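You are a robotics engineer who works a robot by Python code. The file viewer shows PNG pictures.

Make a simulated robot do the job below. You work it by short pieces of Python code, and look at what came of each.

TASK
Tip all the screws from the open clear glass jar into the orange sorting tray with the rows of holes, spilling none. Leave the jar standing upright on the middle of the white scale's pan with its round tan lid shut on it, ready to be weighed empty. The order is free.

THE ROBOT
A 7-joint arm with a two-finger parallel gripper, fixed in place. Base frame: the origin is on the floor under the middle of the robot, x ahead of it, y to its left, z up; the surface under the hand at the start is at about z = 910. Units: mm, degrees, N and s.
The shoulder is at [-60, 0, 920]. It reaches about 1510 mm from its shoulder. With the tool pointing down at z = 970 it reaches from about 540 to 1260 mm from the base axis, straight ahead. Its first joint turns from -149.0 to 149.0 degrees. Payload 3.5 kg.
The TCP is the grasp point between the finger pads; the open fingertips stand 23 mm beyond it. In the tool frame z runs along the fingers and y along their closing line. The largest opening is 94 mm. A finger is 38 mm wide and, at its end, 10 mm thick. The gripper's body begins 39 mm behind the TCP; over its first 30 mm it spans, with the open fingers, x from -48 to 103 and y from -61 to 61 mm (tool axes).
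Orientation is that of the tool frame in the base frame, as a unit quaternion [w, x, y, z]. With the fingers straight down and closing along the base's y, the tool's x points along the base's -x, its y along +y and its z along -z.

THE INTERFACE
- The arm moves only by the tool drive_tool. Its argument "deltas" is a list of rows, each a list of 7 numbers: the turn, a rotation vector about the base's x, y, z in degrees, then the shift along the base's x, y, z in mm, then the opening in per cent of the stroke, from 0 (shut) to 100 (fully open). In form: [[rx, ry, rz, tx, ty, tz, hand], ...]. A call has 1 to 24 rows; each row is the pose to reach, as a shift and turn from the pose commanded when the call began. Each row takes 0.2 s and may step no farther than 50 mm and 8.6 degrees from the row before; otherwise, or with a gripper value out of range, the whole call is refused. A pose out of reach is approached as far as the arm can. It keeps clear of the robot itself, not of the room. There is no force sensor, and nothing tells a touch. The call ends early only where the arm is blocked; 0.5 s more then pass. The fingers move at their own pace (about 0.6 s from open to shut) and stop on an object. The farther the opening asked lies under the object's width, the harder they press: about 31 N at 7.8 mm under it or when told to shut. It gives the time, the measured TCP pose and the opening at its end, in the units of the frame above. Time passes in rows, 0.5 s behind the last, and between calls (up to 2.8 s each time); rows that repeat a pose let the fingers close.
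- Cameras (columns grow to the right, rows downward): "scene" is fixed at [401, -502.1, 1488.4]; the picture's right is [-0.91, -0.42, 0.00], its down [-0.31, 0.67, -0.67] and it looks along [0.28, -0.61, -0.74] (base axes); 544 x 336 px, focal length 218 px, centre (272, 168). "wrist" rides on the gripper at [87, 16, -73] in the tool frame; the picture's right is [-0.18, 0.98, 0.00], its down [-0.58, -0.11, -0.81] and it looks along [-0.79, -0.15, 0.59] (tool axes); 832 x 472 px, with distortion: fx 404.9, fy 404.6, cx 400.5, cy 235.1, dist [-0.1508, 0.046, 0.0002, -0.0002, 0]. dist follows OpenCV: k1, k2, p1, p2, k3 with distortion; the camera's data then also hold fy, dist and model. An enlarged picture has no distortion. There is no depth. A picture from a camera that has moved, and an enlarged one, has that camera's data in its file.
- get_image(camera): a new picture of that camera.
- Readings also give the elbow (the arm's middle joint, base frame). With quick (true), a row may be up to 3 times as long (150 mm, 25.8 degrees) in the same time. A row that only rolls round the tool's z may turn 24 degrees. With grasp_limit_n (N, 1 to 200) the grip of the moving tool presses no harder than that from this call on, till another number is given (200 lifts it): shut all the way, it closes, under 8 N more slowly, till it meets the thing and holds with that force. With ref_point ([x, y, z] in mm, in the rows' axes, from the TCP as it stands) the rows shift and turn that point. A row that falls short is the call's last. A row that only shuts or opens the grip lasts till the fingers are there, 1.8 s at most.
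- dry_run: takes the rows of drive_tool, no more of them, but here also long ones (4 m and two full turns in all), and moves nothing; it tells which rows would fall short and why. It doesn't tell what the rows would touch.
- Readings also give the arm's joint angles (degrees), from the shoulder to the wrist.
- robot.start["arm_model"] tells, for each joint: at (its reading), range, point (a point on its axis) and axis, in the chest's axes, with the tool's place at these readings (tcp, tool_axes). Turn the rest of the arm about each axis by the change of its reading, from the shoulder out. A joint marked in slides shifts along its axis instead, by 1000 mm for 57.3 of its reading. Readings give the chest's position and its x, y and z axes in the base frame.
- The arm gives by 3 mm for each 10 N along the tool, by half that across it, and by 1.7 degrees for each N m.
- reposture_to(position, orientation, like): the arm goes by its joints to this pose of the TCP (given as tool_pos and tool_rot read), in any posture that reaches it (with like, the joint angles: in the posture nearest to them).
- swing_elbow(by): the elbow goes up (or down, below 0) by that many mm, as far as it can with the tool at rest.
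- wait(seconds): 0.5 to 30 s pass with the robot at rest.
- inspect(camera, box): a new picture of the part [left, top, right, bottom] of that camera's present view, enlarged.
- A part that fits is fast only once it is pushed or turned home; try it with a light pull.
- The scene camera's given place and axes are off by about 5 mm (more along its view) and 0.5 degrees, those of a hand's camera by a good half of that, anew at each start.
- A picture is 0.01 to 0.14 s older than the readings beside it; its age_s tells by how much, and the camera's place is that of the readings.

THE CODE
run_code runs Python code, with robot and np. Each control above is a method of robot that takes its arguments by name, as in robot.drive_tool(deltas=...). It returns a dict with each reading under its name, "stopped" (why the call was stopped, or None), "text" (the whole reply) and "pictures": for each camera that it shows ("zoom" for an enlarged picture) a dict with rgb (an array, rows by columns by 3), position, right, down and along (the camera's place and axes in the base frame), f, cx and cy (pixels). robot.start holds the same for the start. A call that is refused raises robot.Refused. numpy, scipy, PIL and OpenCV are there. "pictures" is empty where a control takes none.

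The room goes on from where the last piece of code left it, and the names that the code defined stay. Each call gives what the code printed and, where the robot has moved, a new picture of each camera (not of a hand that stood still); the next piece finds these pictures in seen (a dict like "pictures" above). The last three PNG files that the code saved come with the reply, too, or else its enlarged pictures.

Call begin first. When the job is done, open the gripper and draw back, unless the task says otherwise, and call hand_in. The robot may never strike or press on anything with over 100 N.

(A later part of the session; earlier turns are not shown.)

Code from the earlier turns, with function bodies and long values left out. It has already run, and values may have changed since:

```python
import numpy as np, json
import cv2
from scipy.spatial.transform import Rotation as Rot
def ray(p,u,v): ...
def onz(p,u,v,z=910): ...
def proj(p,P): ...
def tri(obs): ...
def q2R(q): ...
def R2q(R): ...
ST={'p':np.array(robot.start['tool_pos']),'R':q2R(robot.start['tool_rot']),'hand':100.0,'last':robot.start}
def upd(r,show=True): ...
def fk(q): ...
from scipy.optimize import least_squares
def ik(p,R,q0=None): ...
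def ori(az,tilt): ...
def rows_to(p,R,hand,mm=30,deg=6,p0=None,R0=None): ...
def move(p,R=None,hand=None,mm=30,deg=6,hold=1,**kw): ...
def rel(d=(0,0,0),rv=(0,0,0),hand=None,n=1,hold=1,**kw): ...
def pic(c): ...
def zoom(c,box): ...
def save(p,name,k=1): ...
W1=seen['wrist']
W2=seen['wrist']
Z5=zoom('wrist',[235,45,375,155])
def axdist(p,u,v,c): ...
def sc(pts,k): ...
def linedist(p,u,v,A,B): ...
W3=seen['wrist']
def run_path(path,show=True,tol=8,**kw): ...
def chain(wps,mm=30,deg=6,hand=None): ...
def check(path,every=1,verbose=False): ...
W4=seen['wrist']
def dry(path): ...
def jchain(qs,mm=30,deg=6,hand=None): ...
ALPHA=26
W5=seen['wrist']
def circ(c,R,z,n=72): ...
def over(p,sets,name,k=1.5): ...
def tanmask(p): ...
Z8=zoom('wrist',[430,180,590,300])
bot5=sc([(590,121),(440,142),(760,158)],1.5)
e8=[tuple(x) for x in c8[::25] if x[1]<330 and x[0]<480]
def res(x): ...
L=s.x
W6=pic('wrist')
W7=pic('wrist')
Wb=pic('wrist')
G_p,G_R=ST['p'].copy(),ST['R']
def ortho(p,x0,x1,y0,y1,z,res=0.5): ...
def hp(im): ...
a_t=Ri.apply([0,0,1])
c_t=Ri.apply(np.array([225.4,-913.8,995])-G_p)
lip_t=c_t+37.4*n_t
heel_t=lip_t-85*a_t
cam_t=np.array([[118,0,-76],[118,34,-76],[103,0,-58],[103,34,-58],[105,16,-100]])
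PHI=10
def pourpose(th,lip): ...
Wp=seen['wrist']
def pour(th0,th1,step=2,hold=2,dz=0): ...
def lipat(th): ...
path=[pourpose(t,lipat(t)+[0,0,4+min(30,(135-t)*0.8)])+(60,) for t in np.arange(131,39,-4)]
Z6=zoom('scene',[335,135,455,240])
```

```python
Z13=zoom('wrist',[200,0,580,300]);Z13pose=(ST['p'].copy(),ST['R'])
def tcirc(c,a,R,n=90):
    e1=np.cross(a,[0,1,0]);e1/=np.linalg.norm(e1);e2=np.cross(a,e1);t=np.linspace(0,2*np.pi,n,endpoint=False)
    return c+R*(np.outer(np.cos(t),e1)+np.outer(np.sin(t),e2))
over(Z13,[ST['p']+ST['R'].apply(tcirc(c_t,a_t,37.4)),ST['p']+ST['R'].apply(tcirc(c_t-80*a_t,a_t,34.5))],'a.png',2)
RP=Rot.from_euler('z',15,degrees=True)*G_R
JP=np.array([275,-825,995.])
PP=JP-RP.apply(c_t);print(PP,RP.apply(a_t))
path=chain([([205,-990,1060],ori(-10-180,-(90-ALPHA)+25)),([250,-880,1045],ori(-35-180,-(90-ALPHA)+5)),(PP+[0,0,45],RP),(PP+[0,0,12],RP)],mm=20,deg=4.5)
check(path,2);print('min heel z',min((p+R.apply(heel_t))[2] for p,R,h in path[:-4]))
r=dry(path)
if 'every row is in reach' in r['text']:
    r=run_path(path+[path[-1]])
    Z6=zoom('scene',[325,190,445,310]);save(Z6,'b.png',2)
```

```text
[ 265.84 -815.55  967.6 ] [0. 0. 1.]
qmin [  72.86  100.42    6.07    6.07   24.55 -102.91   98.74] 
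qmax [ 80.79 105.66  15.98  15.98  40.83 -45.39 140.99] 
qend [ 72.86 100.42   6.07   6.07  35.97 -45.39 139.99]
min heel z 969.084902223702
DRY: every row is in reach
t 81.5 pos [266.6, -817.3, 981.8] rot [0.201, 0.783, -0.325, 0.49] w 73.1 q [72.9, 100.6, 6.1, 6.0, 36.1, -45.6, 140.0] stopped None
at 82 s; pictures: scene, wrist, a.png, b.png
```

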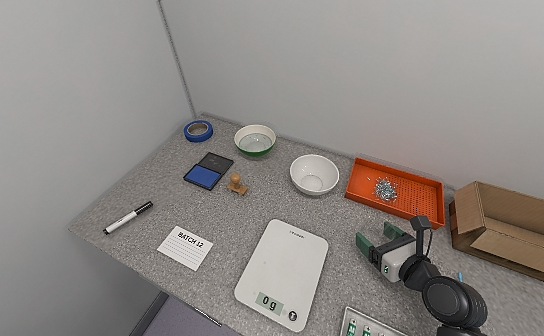

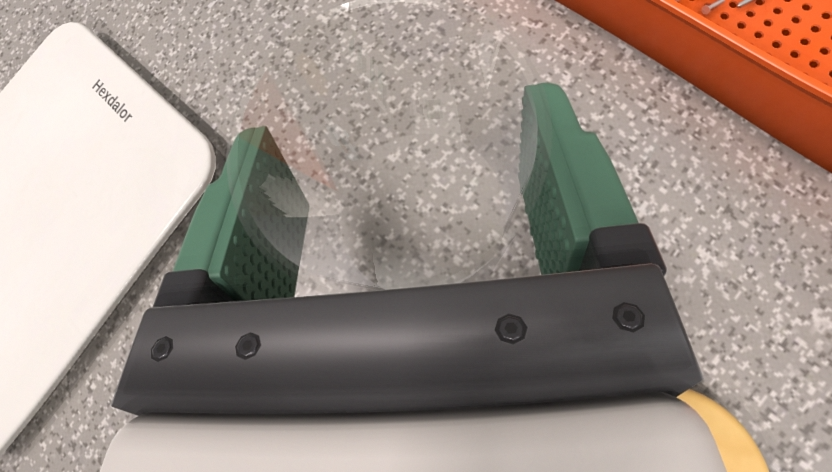

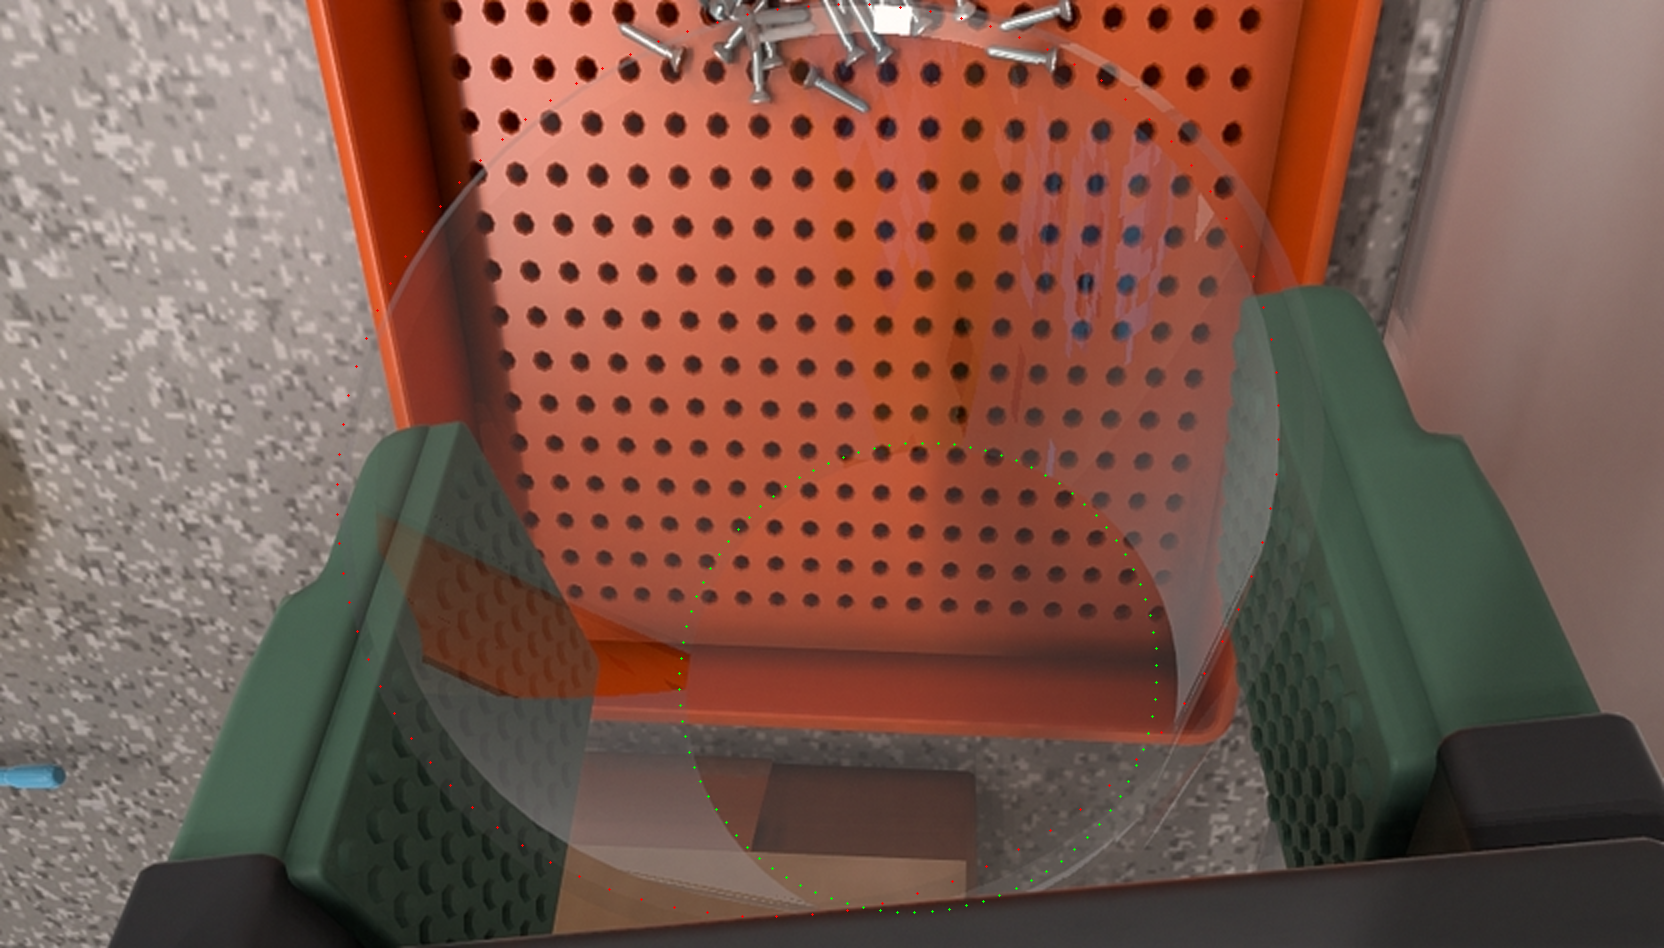

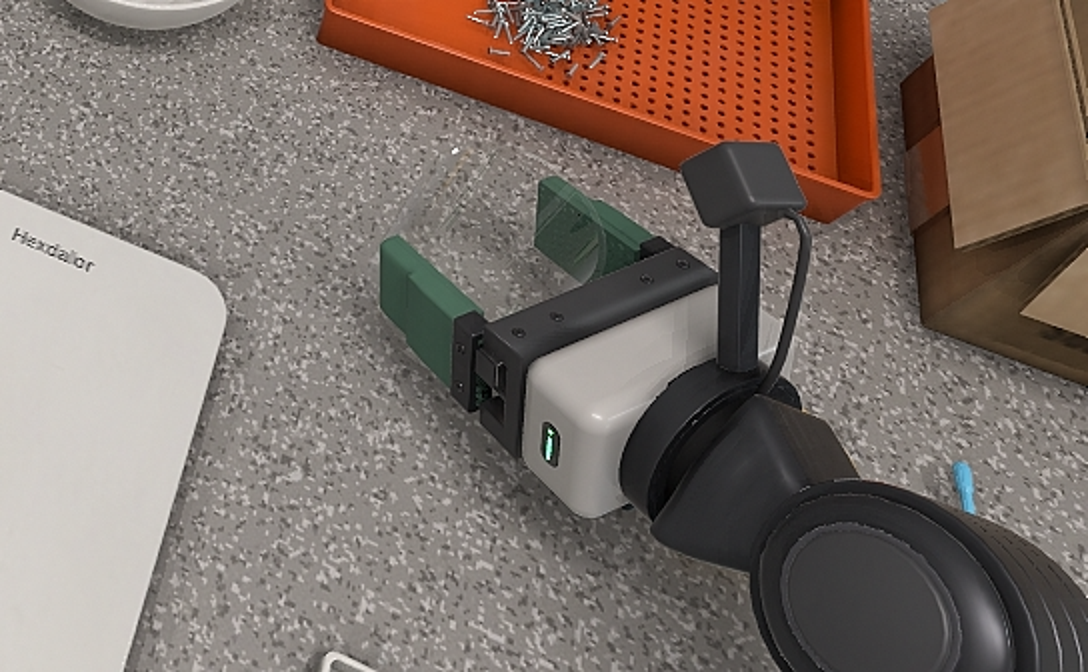

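```python
r=move(PP+[0,0,4],RP,mm=4,hold=0)
dz=ST['p'][2]-(PP[2]-0.8)
r=rel([0,0,-dz],n=3,hold=2)
P_set,R_set=ST['p'].copy(),ST['R'];Wset=pic('wrist')
r=robot.drive_tool(deltas=[[0,0,0,0,0,0,h] for h in (70,75,79,83,90,100,100)]);upd(r);ST['hand']=100
Wrel=pic('wrist');P_rel,R_rel=ST['p'].copy(),ST['R']
Z14=zoom('wrist',[200,0,580,300]);save(Z14,'a.png',2)
print(P_set+R_set.apply(c_t),R_set.apply(a_t))
```

```text
t 82.7 pos [265.0, -815.6, 970.7] rot [0.202, 0.785, -0.325, 0.486] w 73.1 q [72.9, 99.9, 6.1, 5.9, 36.1, -45.2, 139.4] stopped None
t 83.9 pos [265.9, -813.5, 967.4] rot [0.204, 0.784, -0.325, 0.488] w 73.1 q [72.9, 99.6, 6.0, 5.8, 36.4, -44.8, 139.2] stopped None
t 86.1 pos [265.1, -813.2, 965.4] rot [0.204, 0.784, -0.325, 0.487] w 94.0 q [72.8, 99.5, 6.0, 5.8, 36.3, -44.6, 139.1] stopped None
[ 275.13 -822.91  994.79] [0. 0. 1.]
at 86 s; pictures: scene, wrist, a.png
```

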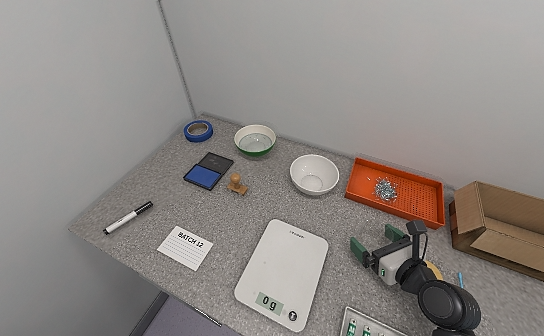

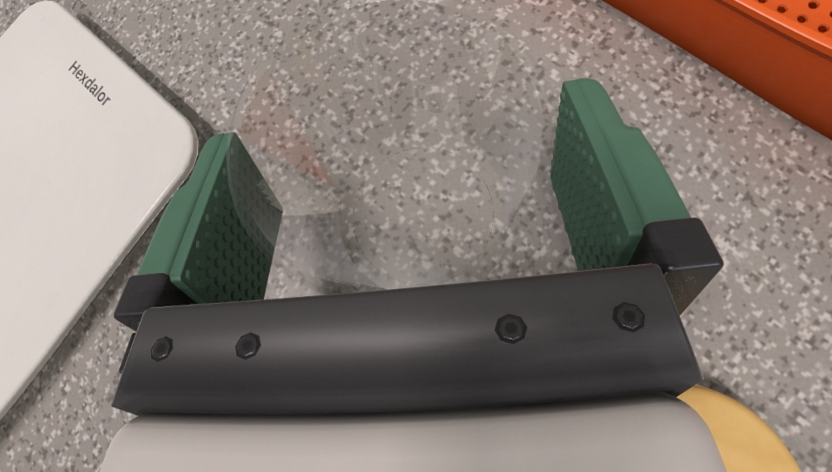

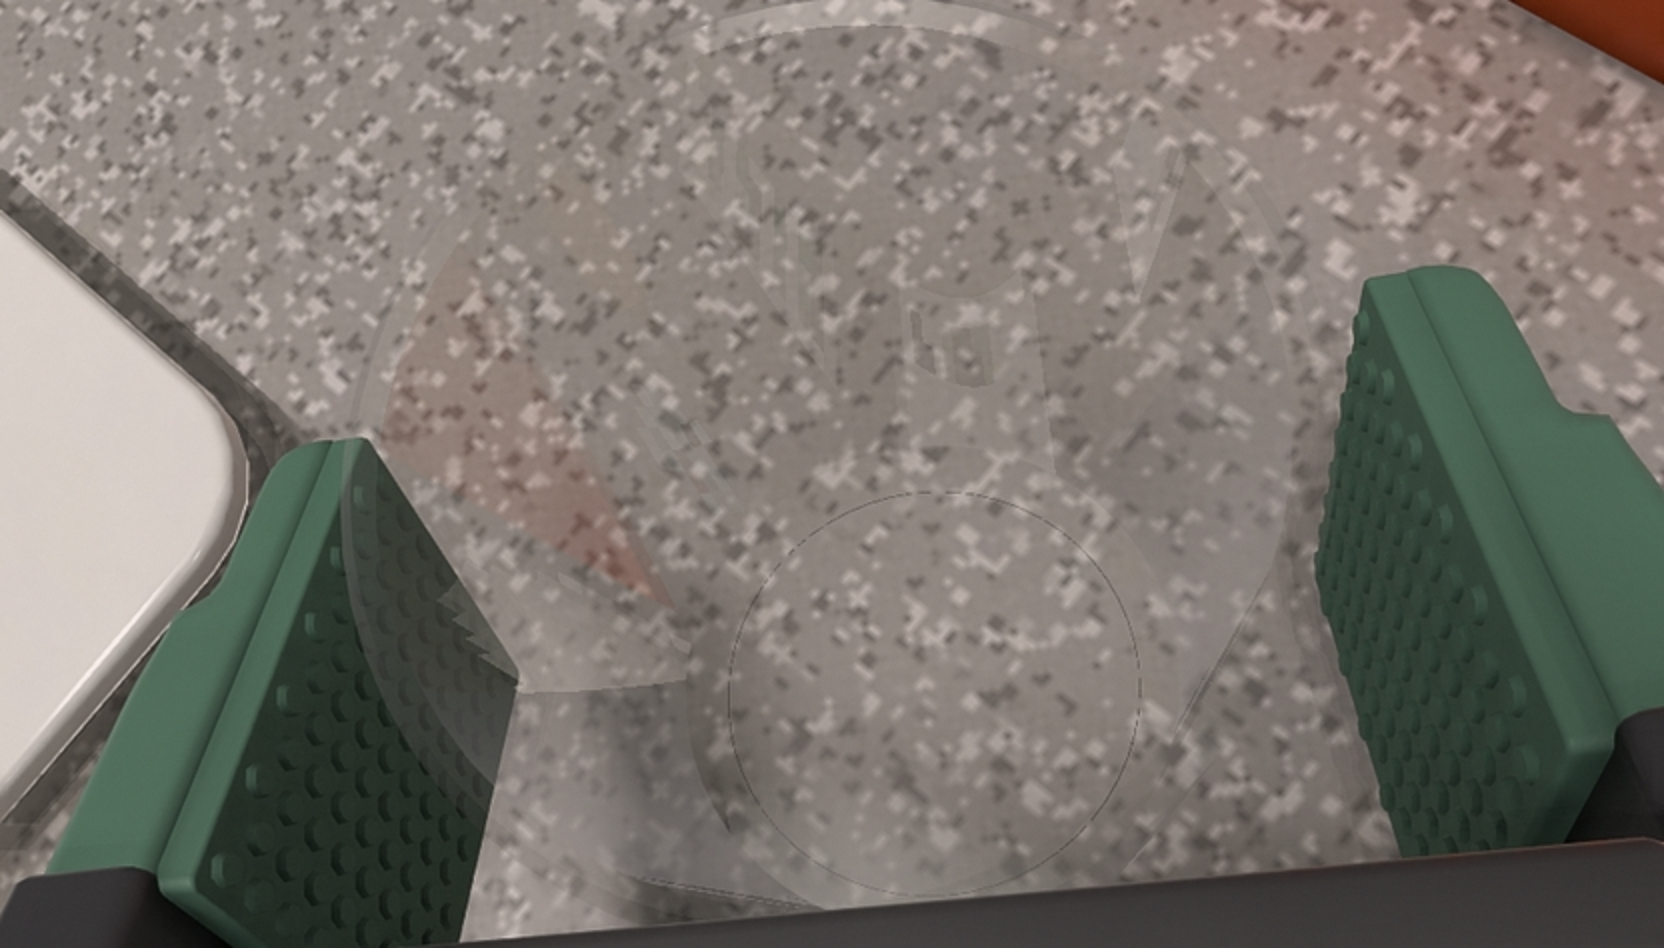

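```python
ztp=RP.as_matrix()[:,2]
r=move(ST['p']-35*ztp+[0,0,3],RP,mm=9)
Wc1=pic('wrist');Z15=zoom('wrist',[240,0,560,260])
r=move(ST['p']-40*ztp+[0,0,45],RP,mm=15)
Wc2=pic('wrist');Z16=zoom('wrist',[300,0,540,200]);save(Z16,'a.png',2)
RL=ori(-225,0)
path=chain([([170,-780,1080],ori(-225,-35)),([L[0],L[1],1050],RL)],mm=20,deg=6)
check(path,2);r=dry(path+rows_to([L[0],L[1],940],RL,100,p0=path[-1][0],R0=RL))
if 'every row is in reach' in r['text']:
    r=run_path(path+[path[-1]])
    Wc3=pic('wrist')
```

```text
t 87.6 pos [243.6, -792.1, 985.9] rot [0.202, 0.782, -0.327, 0.49] w 94.0 q [74.1, 101.3, 5.3, 5.2, 36.8, -46.8, 139.5] stopped None
t 89.1 pos [217.5, -766.3, 1047.3] rot [0.203, 0.784, -0.325, 0.488] w 94.0 q [75.5, 106.8, 4.9, 4.7, 34.9, -52.1, 142.1] stopped None
qmin [  75.91  108.19    5.24    5.24    0.   -110.13  144.88] 
qmax [ 77.22 112.48   9.74   9.74  30.87 -58.23 150.72] 
qend [  75.91  110.13    9.74    9.74    0.   -110.13  149.09]
DRY: every row is in reach
t 92.0 pos [140.2, -800.9, 1050.0] rot [0.002, 0.924, -0.382, -0.001] w 94.0 q [75.8, 110.3, 9.8, 9.6, -0.2, -110.0, 149.0] stopped None
at 92 s; pictures: scene, wrist, a.png
```

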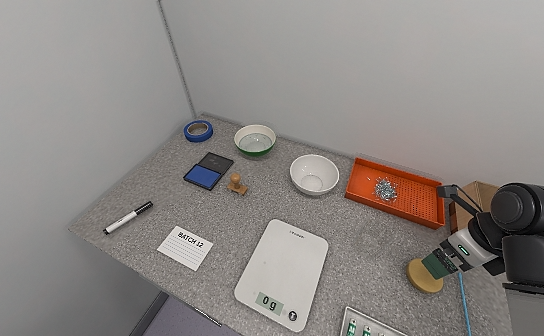

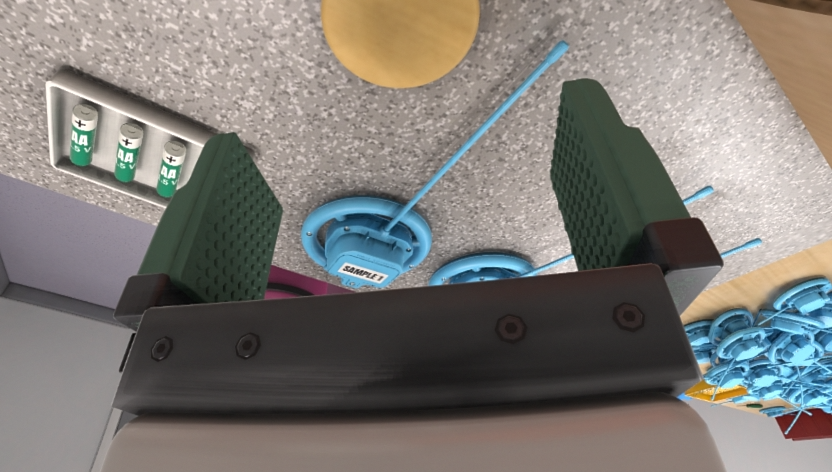

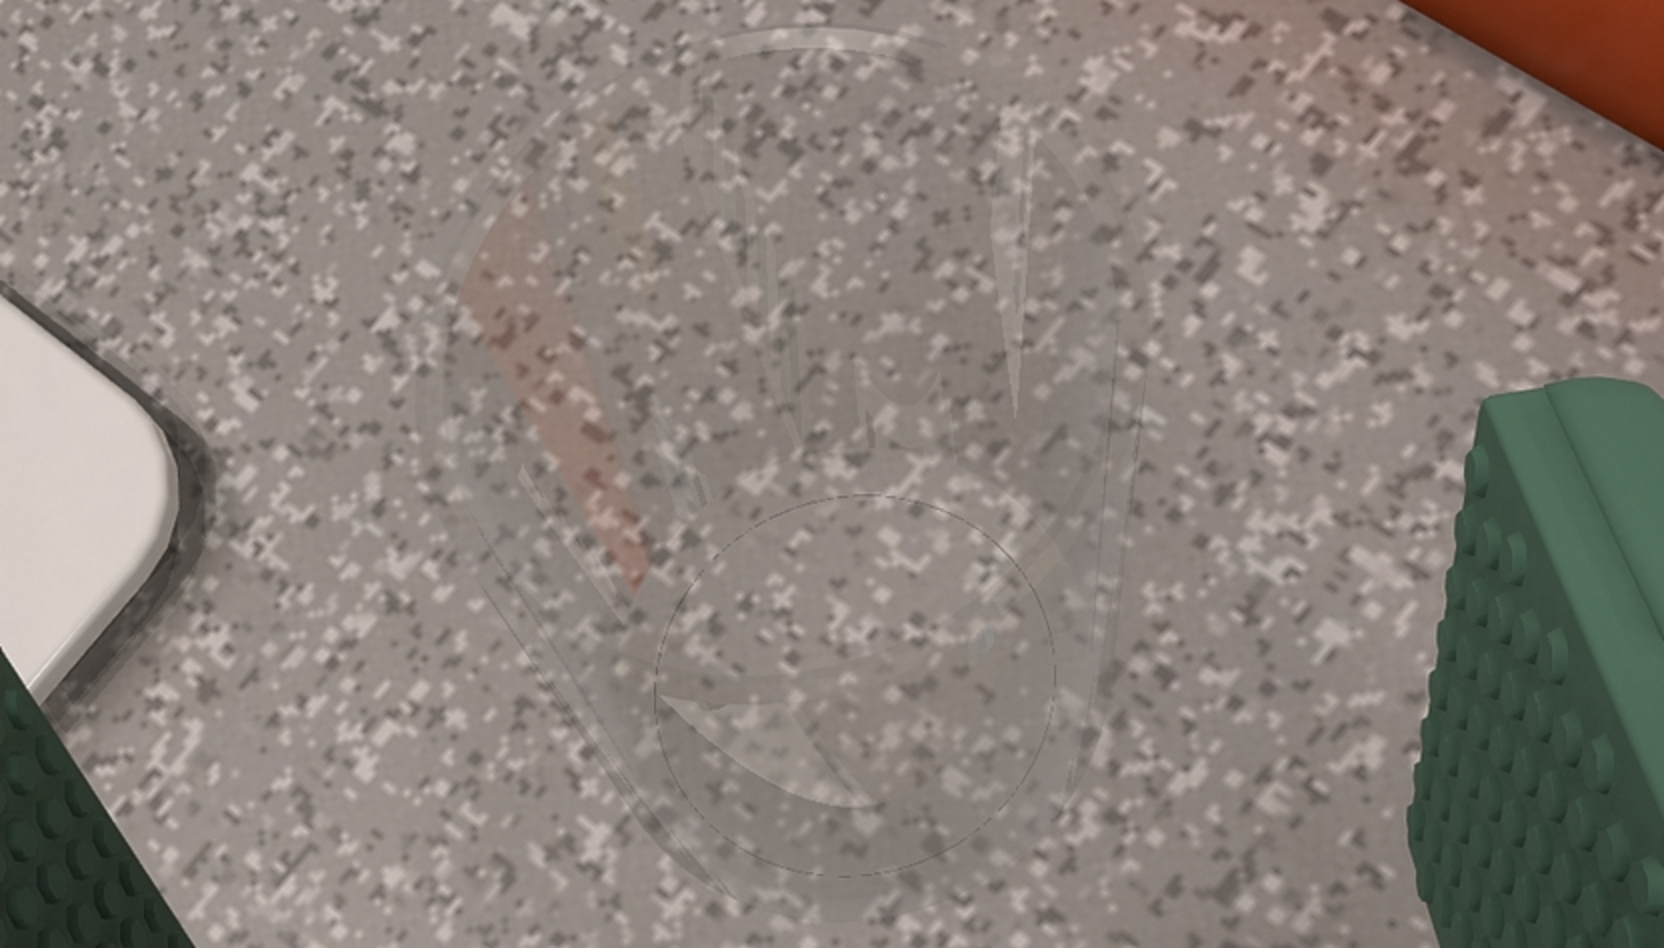

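```python
views=[W1,W2,W3,W4,W5,W6,W7,Wb,Wp,Wc1,Wc2,Wc3,Wrel]
gm=np.full((472,832),255,np.uint8)
cv2.fillPoly(gm,[np.array([(100,472),(105,290),(205,122),(272,120),(312,205),(300,288),(520,270),(515,80),(600,72),(650,125),(730,225),(725,472)])],0)
x0,x1,y0,y1,res=-50,620,-1150,-520,0.6
def orthom(p,z=910):
    X,Y=np.meshgrid(np.arange(x0,x1,res),np.arange(y0,y1,res));P=np.stack([X.ravel(),Y.ravel(),np.full(X.size,z)],1)
    D=P-p['position'];dep=D@p['along'];xn=(D@p['right'])/dep;yn=(D@p['down'])/dep
    ok=(dep>30)&(xn**2+yn**2<1.9)&(np.linalg.norm(D,axis=1)<520)&(-D[:,2]/np.linalg.norm(D,axis=1)>0.5)
    uv=proj(p,P).astype(np.float32);uv[~ok]=-10
    u=uv[:,0].reshape(X.shape);v=uv[:,1].reshape(X.shape)
    g=cv2.remap(cv2.cvtColor(p['rgb'],cv2.COLOR_RGB2GRAY),u,v,cv2.INTER_LINEAR).astype(np.float32)
    sat=cv2.remap(cv2.cvtColor(p['rgb'],cv2.COLOR_RGB2HSV)[...,1],u,v,cv2.INTER_LINEAR)
    m=(cv2.remap(gm,u,v,cv2.INTER_NEAREST)>0)&(sat<60)
    h=np.clip(cv2.GaussianBlur(g,(0,0),1.0)-cv2.GaussianBlur(g,(0,0),5),-25,25)
    return h,m
OR=[orthom(p) for p in views]
M=[];hw=22;sr=16
for i in range(len(views)):
    for j in range(i+1,len(views)):
        hi,mi=OR[i];hj,mj=OR[j];both=cv2.erode((mi&mj).astype(np.uint8),np.ones((2*hw+9,2*hw+9),np.uint8))
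        for r_ in range(hw+sr,hi.shape[0]-hw-sr,36):
            for c_ in range(hw+sr,hi.shape[1]-hw-sr,36):
                if not both[r_,c_]: continue
                t=hi[r_-hw:r_+hw+1,c_-hw:c_+hw+1]
                if t.std()<2 or np.median(np.abs(t))<1.5: continue
                cc=cv2.matchTemplate(hj[r_-hw-sr:r_+hw+sr+1,c_-hw-sr:c_+hw+sr+1],t,cv2.TM_CCOEFF_NORMED)
                _,mx,_,(a,b)=cv2.minMaxLoc(cc)
                if mx>0.65 and 0<a<2*sr and 0<b<2*sr:
                    da=0.5*(cc[b,a-1]-cc[b,a+1])/(cc[b,a-1]-2*mx+cc[b,a+1]);db=0.5*(cc[b-1,a]-cc[b+1,a])/(cc[b-1,a]-2*mx+cc[b+1,a])
                    Pi=np.array([x0+c_*res,y0+r_*res,910]);Pj=Pi+np.array([a+da-sr,b+db-sr,0])*res
                    M.append((i,j,Pi,Pj))
print(len(M),'raw rms',np.sqrt(np.mean([np.sum((m[2]-m[3])**2) for m in M])),np.bincount([m[0] for m in M]+[m[1] for m in M]))
def camR(p): return np.stack([p['right'],p['down'],p['along']],1)
I=np.array([m[0] for m in M]);Jx=np.array([m[1] for m in M])
RS=np.array([camR(p) for p in views]);OS=np.array([p['position'] for p in views])
Di=np.einsum('nji,nj->ni',RS[I],np.array([m[2] for m in M])-OS[I]);Dj=np.einsum('nji,nj->ni',RS[Jx],np.array([m[3] for m in M])-OS[Jx])
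nv=len(views)
def resid(x):
    dR=Rot.from_rotvec(x[:3],degrees=True).as_matrix();pv=x[7:].reshape(nv,6)
    Rv=Rot.from_rotvec(pv[:,:3],degrees=True).as_matrix()@RS@dR;Ov=OS+RS@x[3:6]+pv[:,3:]
    def hit(k,D):
        d=np.einsum('nij,nj->ni',Rv[k],D);o=Ov[k];return (o+d*((910+x[6]-o[:,2])/d[:,2])[:,None])[:,:2]
    return np.r_[(hit(I,Di)-hit(Jx,Dj)).ravel()/0.5,x[:3]/0.5,x[3:6]/3,x[6]/3,(pv[:,:3]/0.12).ravel(),(pv[:,3:]/0.5).ravel()]
s=least_squares(resid,np.zeros(7+6*nv),loss='soft_l1')
print(s.x[:7],'med',np.median(np.abs(s.fun[:2*len(M)]))*0.5);print(s.x[7:].reshape(nv,6))
print('sd',np.sqrt(np.diag(np.linalg.inv(s.jac.T@s.jac)))[:7])
CAL=s.x[:7].copy()
```

```text
1061 raw rms 4.085232603901724 [289 124 298  89 220 168 267 105  14 153 228  14 153]
[ 0.01  0.16 -0.19  0.06  0.28  4.15  1.68] med 0.06765664976734342
[[-0.02 -0.01 -0.02  0.2  -0.16 -0.8 ]
 [-0.04  0.07  0.02 -0.14  0.2  -0.12]
 [-0.06  0.14 -0.03  0.45  0.34 -1.01]
 [-0.01 -0.13  0.    0.17 -0.86 -0.07]
 [-0.13  0.01 -0.02 -0.52 -0.03 -0.15]
 [-0.05  0.01 -0.05 -1.43 -0.54 -0.25]
 [-0.09  0.02  0.1   0.03  0.34 -0.56]
 [-0.02 -0.01 -0.   -0.52  0.08  0.29]
 [ 0.16 -0.01 -0.03  0.09  1.51  0.18]
 [-0.03  0.01  0.01 -1.71 -0.    0.22]
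 [ 0.31  0.03  0.06  0.27 -2.28  0.67]
 [-0.07  0.01 -0.05  0.71  0.26  0.33]
 [ 0.05  0.11 -0.12  0.53 -0.05  1.13]]
sd [0.05 0.05 0.08 0.24 0.38 0.69 0.57]
at 92 s; pictures: none, as the robot has not moved
```

```python
ZT=910+CAL[6]
def withpose(p,Rm,o):
    q=dict(p);q['right'],q['down'],q['along']=Rm[:,0],Rm[:,1],Rm[:,2];q['position']=np.array(o);return q
def calib(p):
    R0=camR(p);return withpose(p,R0@Rot.from_rotvec(CAL[:3],degrees=True).as_matrix(),p['position']+R0@CAL[3:6])
pv=s.x[7:].reshape(nv,6)
V=[]
for p,e in zip(views,pv):
    q=calib(p);V.append(withpose(q,Rot.from_rotvec(e[:3],degrees=True).as_matrix()@camR(q),q['position']+e[3:]))
ORV=[orthom(p,ZT) for p in V]
def locate(p,verbose=True,q=None):
    q=calib(p) if q is None else q
    for it in range(2):
        hi,mi=orthom(q,ZT);A=[];B=[]
        for hj,mj in ORV:
            both=cv2.erode((mi&mj).astype(np.uint8),np.ones((2*hw+5,2*hw+5),np.uint8))
            for r_ in range(hw+sr,hi.shape[0]-hw-sr,24):
                for c_ in range(hw+sr,hi.shape[1]-hw-sr,24):
                    if not both[r_,c_]: continue
                    t=hi[r_-hw:r_+hw+1,c_-hw:c_+hw+1]
                    if t.std()<2 or np.median(np.abs(t))<1.2: continue
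                    cc=cv2.matchTemplate(hj[r_-hw-sr:r_+hw+sr+1,c_-hw-sr:c_+hw+sr+1],t,cv2.TM_CCOEFF_NORMED)
                    _,mx,_,(a,b)=cv2.minMaxLoc(cc)
                    if mx>0.62 and 0<a<2*sr and 0<b<2*sr:
                        da=0.5*(cc[b,a-1]-cc[b,a+1])/(cc[b,a-1]-2*mx+cc[b,a+1]);db=0.5*(cc[b-1,a]-cc[b+1,a])/(cc[b-1,a]-2*mx+cc[b+1,a])
                        Pi=np.array([x0+c_*res,y0+r_*res,ZT]);A.append(Pi);B.append(Pi[:2]+np.array([a+da-sr,b+db-sr])*res)
        if len(A)<4: print('locate: too few',len(A));return q
        A=np.array(A);B=np.array(B);c0=calib(p);D=(A-q['position'])@camR(q)
        def f(x):
            d=D@(Rot.from_rotvec(x[:3],degrees=True).as_matrix()@camR(c0)).T;o=c0['position']+x[3:]
            return np.r_[(((o+d*((ZT-o[2])/d[:,2])[:,None])[:,:2]-B)/0.4).ravel(),x[:3]/0.15,x[3:]/1.2]
        z=least_squares(f,np.zeros(6),loss='soft_l1')
        q=withpose(p,Rot.from_rotvec(z.x[:3],degrees=True).as_matrix()@camR(c0),c0['position']+z.x[3:])
    if verbose: print('locate n',len(A),'corr',z.x,'med',round(float(np.median(np.abs(z.fun[:-6]))*0.4),2))
    return q
def like(z,q): return withpose(z,camR(q),q['position'])
def fitcirc(obs,z,R=None):
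    P=np.array([onz(p,u,v,z)[:2] for p,u,v in obs])
    f=least_squares(lambda x:np.linalg.norm(P-x[:2],axis=1)-(x[2] if R is None else R),np.r_[P.mean(0),35],loss='soft_l1',f_scale=0.3)
    return f.x,float(np.abs(f.fun).mean())
Z14c=like(Z14,V[12]);Z16c=like(Z16,V[10])
f14=sc([(730,690),(762,585),(830,520),(935,492),(1040,520),(1110,590),(1140,690),(1110,795),(1050,858),(935,895),(820,860),(760,795)],2)
f16=sc([(655,695),(685,595),(760,522),(865,494),(960,518),(1030,585),(1055,680),(1025,780),(950,850),(845,877),(750,852),(685,790)],2)
print('foot',fitcirc([(Z14c,)+x for x in f14],ZT),fitcirc([(Z16c,)+x for x in f16],ZT))
JF=fitcirc([(Z14c,)+x for x in f14]+[(Z16c,)+x for x in f16],ZT)[0]
in14=sc([(372,500),(385,410),(420,300),(470,220),(720,48),(880,25),(1030,50),(1190,160),(1255,255),(1288,370),(400,660),(480,775)],2)
in16=sc([(720,58),(810,48),(910,58),(460,295),(442,400),(500,210),(1090,200),(1117,340)],2)
def rimres(x): return [np.linalg.norm(onz(Z14c,u,v,x[2])[:2]-x[:2])-x[3] for u,v in in14]+[np.linalg.norm(onz(Z16c,u,v,x[2])[:2]-x[:2])-x[3] for u,v in in16]
z=least_squares(rimres,[275,-823,997,35]);print('inner rim',z.x,z.fun)
r=move([L[0],L[1],990],RL,mm=20)
Wl1=pic('wrist');Ql1=locate(Wl1)
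```

```text
code30:9: RuntimeWarning: overflow encountered in cast
  uv=proj(p,P).astype(np.float32);uv[~ok]=-10
foot (array([ 271.52, -823.12,   29.15]), 0.23435085132163339) (array([ 271.25, -823.16,   29.33]), 0.14627706723861422)
inner rim [ 270.82 -822.67  996.54   33.77] [ 0.12 -0.14  0.16  0.16 -0.17 -0.26 -0.02 -0.27 -0.28 -0.49  0.33 -0.14
  0.13 -0.03  0.43 -0.31 -0.12  0.01  0.66  0.24]
t 93.1 pos [140.4, -802.0, 989.7] rot [0.002, 0.924, -0.382, -0.001] w 94.0 q [75.8, 106.5, 9.2, 9.1, -0.2, -106.2, 149.0] stopped None
locate n 76 corr [-0.18  0.01  0.    0.57 -0.44  2.46] med 0.06
at 93 s; pictures: scene, wrist
```

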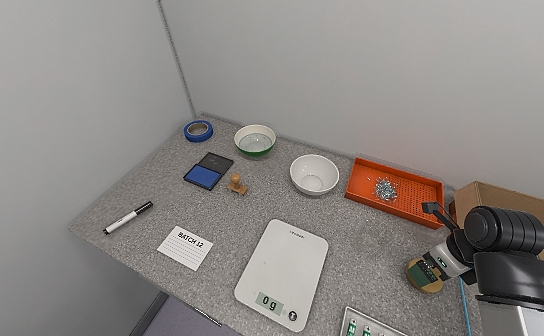

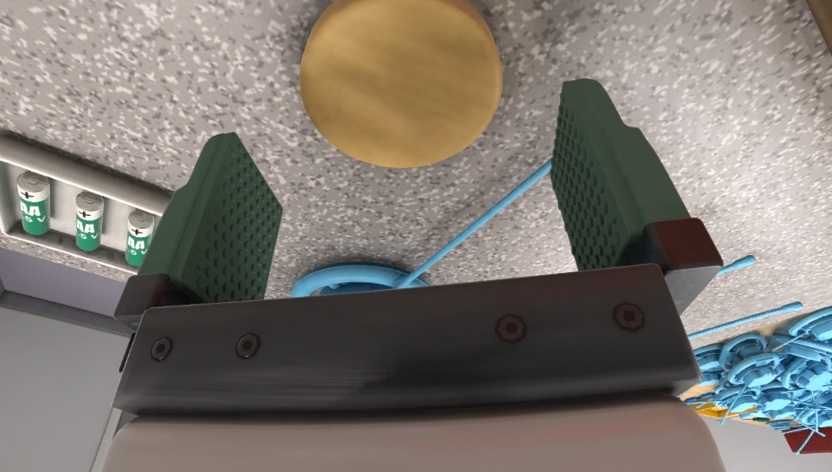

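```python
import warnings;warnings.filterwarnings('ignore')
def lidsdf(p,pts,x,fil=2.0):
    out=[]
    for u,v in pts:
        o,d=ray(p,u,v);t0=np.dot(np.r_[x[:2],x[3]-6]-o,d);P=o+np.outer(np.linspace(t0-55,t0+55,441),d)
        rr=np.linalg.norm(P[:,:2]-x[:2],axis=1)-(x[2]-fil);zz=np.maximum(P[:,2]-(x[3]-fil),(x[4]+fil*0.3)-P[:,2])
        sd=np.hypot(np.maximum(rr,0),np.maximum(zz,0))+np.minimum(np.maximum(rr,zz),0)-fil
        out.append(sd.min())
    return out
def lidpts(p,n=40,margin=4):
    c=tanmask(p);H,W=p['rgb'].shape[:2]
    c=c[(c[:,0]>margin)&(c[:,0]<W-margin)&(c[:,1]>margin)&(c[:,1]<H-margin)]
    return c[::max(1,len(c)//n)]
Zl=zoom('wrist',[285,0,520,180]);Zlc=like(Zl,Ql1)
pl=lidpts(Zl);pl=pl[pl[:,1]>120]
p5=lidpts(Z5);p5=p5[p5[:,1]>170]
p3=lidpts(Wc3);p3=p3[p3[:,0]<490]
sets=[(Zlc,pl),(like(Z5,V[1]),p5),(like(Z8,V[4]),e8)]
z=least_squares(lambda x:np.concatenate([lidsdf(p,pts,np.r_[x,921]) for p,pts in sets]),[140,-801,37.4,935],loss='soft_l1',f_scale=0.3);print(z.x,np.abs(z.fun).mean(),np.abs(z.fun).max())
LM=z.x.copy()
b=least_squares(lambda x:[np.linalg.norm(onz(like(Z5,V[1]),u,v,x[0])[:2]-LM[:2])-LM[2] for u,v in bot5],[921]);print('flange bottom',b.x)
b=least_squares(lambda x:[np.linalg.norm(onz(like(Z5,V[1]),u,v,ZT)[:2]-LM[:2])-x[0] for u,v in sc([(590,85),(720,103),(470,105)],1.5)],[33]);print('plug foot R',b.x)
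over(Zlc,[circ(LM,LM[2],LM[3]-1),circ(LM,LM[2],921)],'a.png',1.5)
def tcp_of(q):
    """map pose of the TCP from a located wrist picture"""
    Rt=camR(q)@CT_R.T;return q['position']-Rt@CT_p,Rot.from_matrix(Rt)
c0=calib(Wl1);CT_R=ST['R'].inv().as_matrix()@camR(c0);CT_p=ST['R'].inv().apply(c0['position']-ST['p']);print(CT_p,CT_R)
print(tcp_of(Ql1)[0],ST['p'])
```

```text
[ 140.   -801.35   36.76  936.69] 0.14725687989278968 0.48613394101952423
flange bottom [922.05]
plug foot R [31.71]
[ 83.25  15.33 -70.72] [[-0.18 -0.58 -0.79]
 [ 0.98 -0.1  -0.15]
 [ 0.   -0.81  0.59]]
[ 140.94 -802.66  991.96] [ 140.4 -802.   989.7]
at 93 s; pictures: a.png
```

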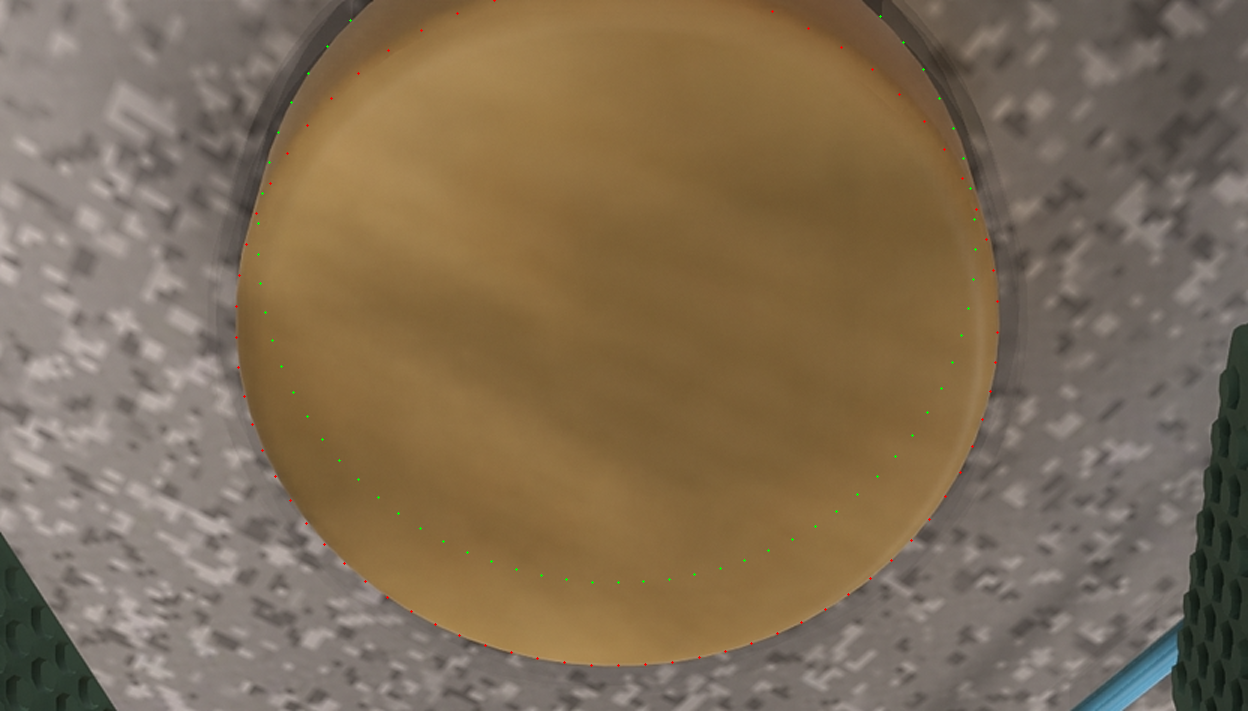

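```python
r=move([139.8,-801.0,962],RL,mm=10,hold=0)
r=move([139.8,-801.0,945.5],RL,mm=6,hold=2)
Wl2=pic('wrist');Ql2=locate(Wl2);pt,Rt=tcp_of(Ql2);print(pt,Rt.as_matrix()[:,2]*57.3)
over(Ql2,[circ(LM,LM[2],LM[3]-1),circ(LM,LM[2],922)],'a.png',1.5)
```

```text
t 94.1 pos [139.4, -801.2, 963.1] rot [-0.001, 0.924, -0.382, 0.003] w 94.0 q [76.0, 104.7, 9.0, 8.8, 0.4, -104.6, 149.0] stopped None
t 95.1 pos [140.0, -799.0, 945.3] rot [-0.001, 0.924, -0.382, -0.002] w 94.0 q [75.9, 103.5, 8.9, 8.8, -0.2, -103.8, 149.0] stopped None
locate n 16 corr [-0.02 -0.   -0.01  1.57 -0.55  2.03] med 0.03
[ 140.31 -802.57  947.97] [ -0.45   0.31 -57.3 ]
at 95 s; pictures: scene, wrist, a.png
```

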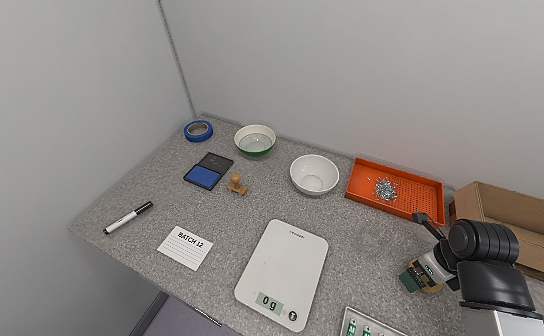

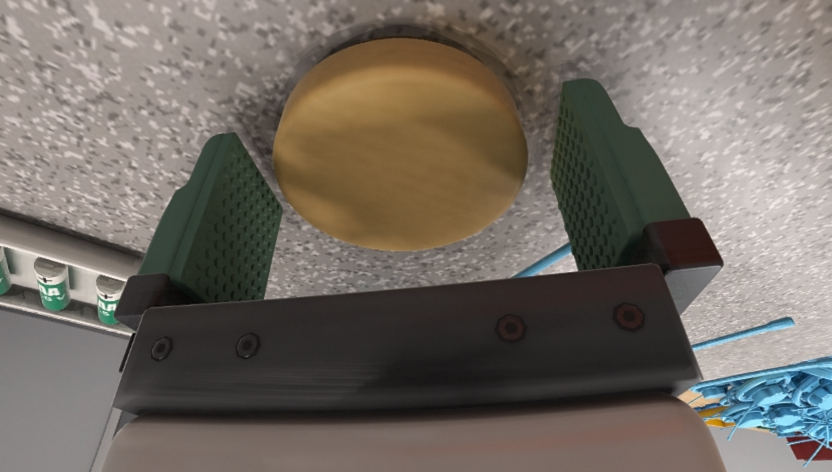

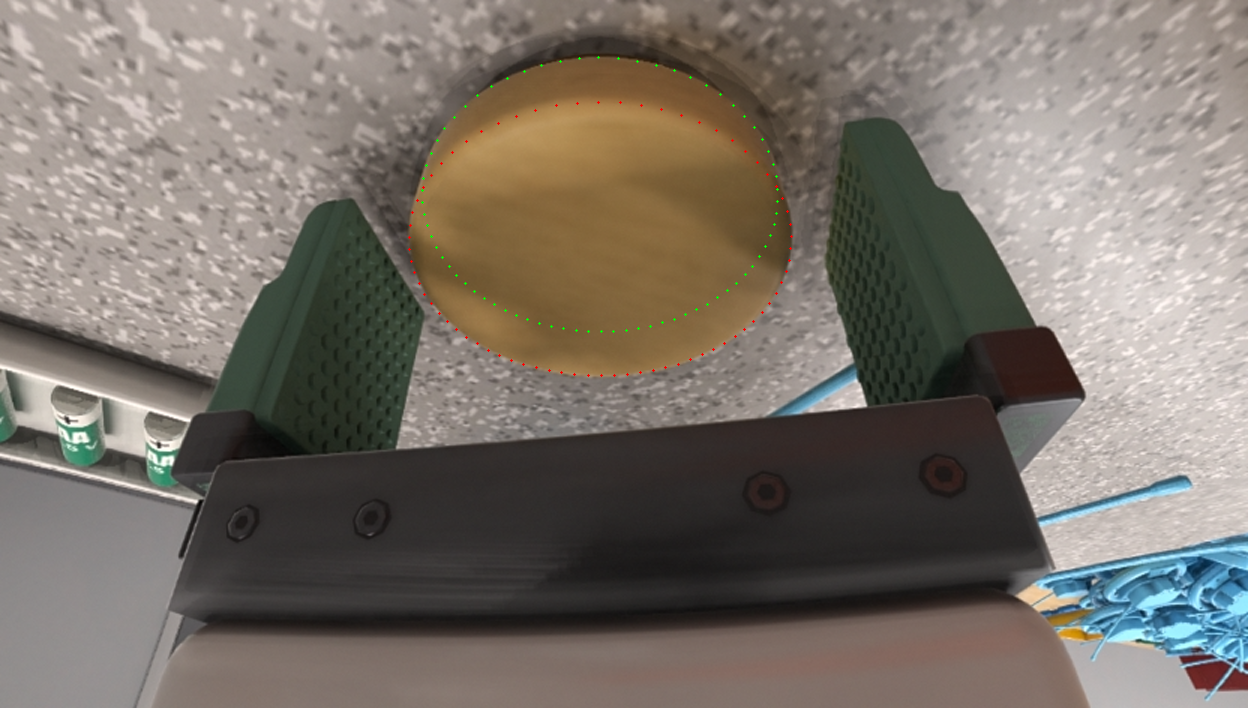

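```python
r=robot.drive_tool(deltas=[[0,0,0,0,0.5,-1,h] for h in (100,92,85,80,76,70,60,60,60)]);upd(r);ST['hand']=60
Wl3=pic('wrist');Ql3=locate(Wl3);pt3,Rt3=tcp_of(Ql3);print(pt3,Rt3.as_matrix()[:,2]*57.3)
Zl3=zoom('wrist',[250,20,550,270])
r=move(ST['p']+[0,0,30],RL,mm=8,hold=0)
r=move([150,-803,1062],RL,mm=18,hold=1)
Zl4=zoom('wrist',[250,20,550,270])
save(Zl3,'a.png',1.5);save(Zl4,'b.png',1.5)
print(lidpts(Zl3,12),lidpts(Zl4,12))
```

```text
t 97.3 pos [140.8, -799.8, 943.3] rot [-0.003, 0.924, -0.382, -0.002] w 73.7 q [75.9, 103.5, 8.9, 8.7, 0.0, -103.8, 149.0] stopped None
locate n 15 corr [ 0.01  0.01 -0.03  0.93 -0.45  2.24] med 0.04
[ 140.55 -801.82  947.14] [ -0.22   0.28 -57.3 ]
t 98.7 pos [138.5, -800.3, 973.8] rot [-0.001, 0.923, -0.386, 0.003] w 73.7 q [76.0, 105.5, 9.1, 8.9, 0.2, -105.3, 149.5] stopped None
t 100.1 pos [151.6, -802.6, 1063.4] rot [0.002, 0.924, -0.382, 0.0] w 73.7 q [75.1, 111.0, 10.0, 9.8, -0.3, -110.8, 149.7] stopped None
[[510.   9.]
 [549.  72.]
 [549.  78.]
 [389.  46.]
 [235. 120.]
 [192. 279.]
 [296. 414.]
 [456. 437.]
 [615. 359.]
 [591. 270.]
 [617. 143.]
 [593.  60.]] [[405.  39.]
 [295.  74.]
 [207. 169.]
 [191. 278.]
 [246. 379.]
 [352. 431.]
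 [462. 435.]
 [572. 396.]
 [584. 328.]
 [605. 252.]
 [619. 151.]
 [524.  66.]
 [414.  39.]]
at 100 s; pictures: scene, wrist, a.png, b.png
```

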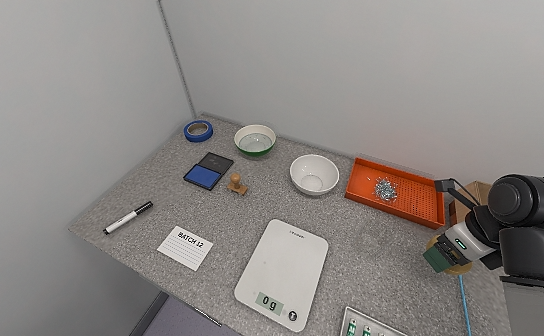

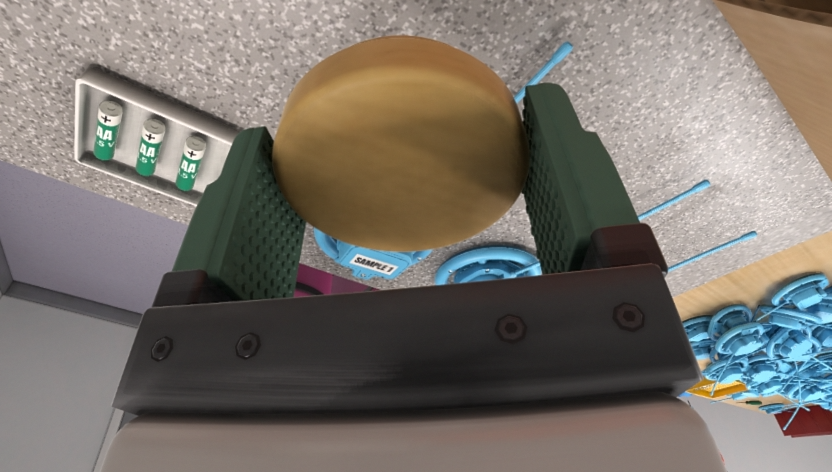

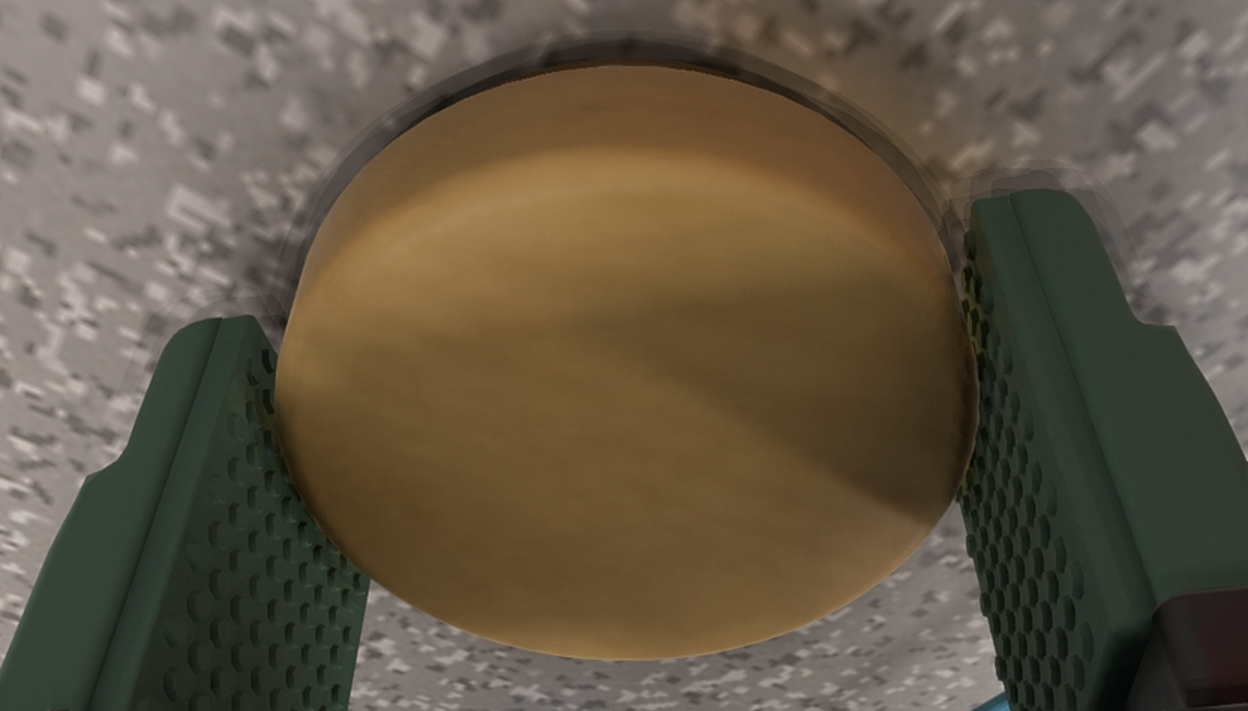

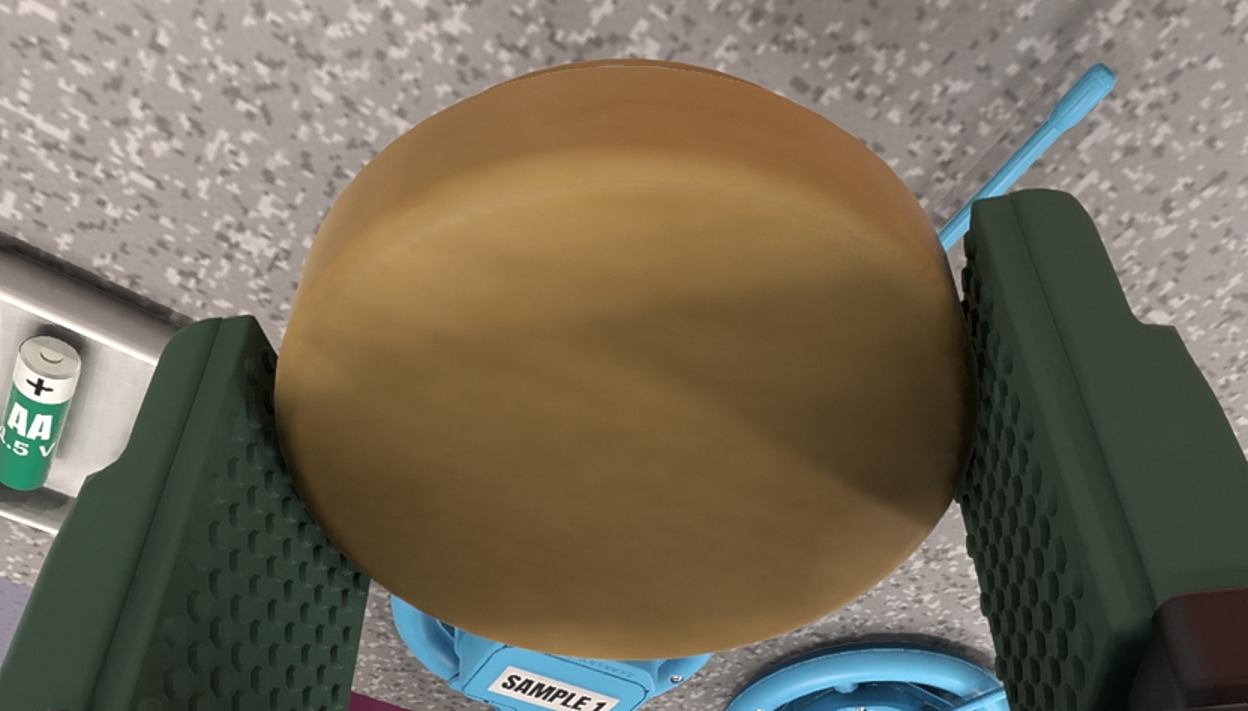

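```python
Zl3c=like(Zl3,Ql3)
pp=sc([(276,400),(305,270),(350,185),(430,112),(820,112),(900,183),(945,255),(979,400),(940,520),(850,603),(750,645),(630,660),(500,645),(400,600),(325,530)],1.5)
z=least_squares(lambda x:lidsdf(Zl3c,pp,np.r_[x[:2],x[2],LM[3],922]),[140,-801,36.8]);print(z.x,z.fun)
lid_t=Rt3.inv().apply(np.r_[z.x[:2],ZT]-pt3);lid_ax=Rt3.inv().apply([0,0,1]);print('plug bottom centre in tool',lid_t,lid_ax*57.3)
JM=np.array([271.2,-823.0,996.5])
r=move([270.8,-822.5,1062],RL,mm=20,hold=0)
r=move([270.8,-822.5,1038],RL,mm=8,hold=2)
def lidpose():
    w=pic('wrist');q=locate(w);pt,Rt=tcp_of(q);c=pt+Rt.apply(lid_t);a=Rt.apply(lid_ax)
    print('plug bottom',c,'offset',c-JM,'tilt deg',a[:2]*57.3);return q,c,a
q,c,a=lidpose()
Z17=zoom('wrist',[250,0,550,200]);over(like(Z17,q),[circ(JM,33.8,JM[2]),circ(JM,37,JM[2]),circ(JM,29.2,ZT)],'a.png',2)
Z6=zoom('scene',[330,190,450,290]);save(Z6,'b.png',2)
```

```text
[ 140.21 -801.17   37.  ] [-0.09 -0.04 -0.05  0.33  0.16 -0.22 -0.02 -0.02 -0.08  0.05  0.09 -0.03
  0.3   0.08 -0.31]
plug bottom centre in tool [-0.47 -0.19 35.46] [ -0.36  -0.04 -57.3 ]
t 102.0 pos [270.3, -821.6, 1061.3] rot [0.002, 0.924, -0.383, 0.0] w 73.7 q [68.0, 109.6, 11.5, 11.3, -0.3, -109.4, 156.9] stopped None
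t 103.1 pos [271.3, -823.3, 1037.5] rot [-0.002, 0.924, -0.381, -0.005] w 73.7 q [68.0, 108.2, 11.4, 11.2, -0.2, -108.6, 156.9] stopped None
locate n 24 corr [-0.    0.06 -0.01  0.37  0.22  1.08] med 0.08
plug bottom [ 269.99 -823.69 1004.31] offset [-1.21 -0.69  7.81] tilt deg [0.3  0.06]
at 103 s; pictures: scene, wrist, a.png, b.png
```

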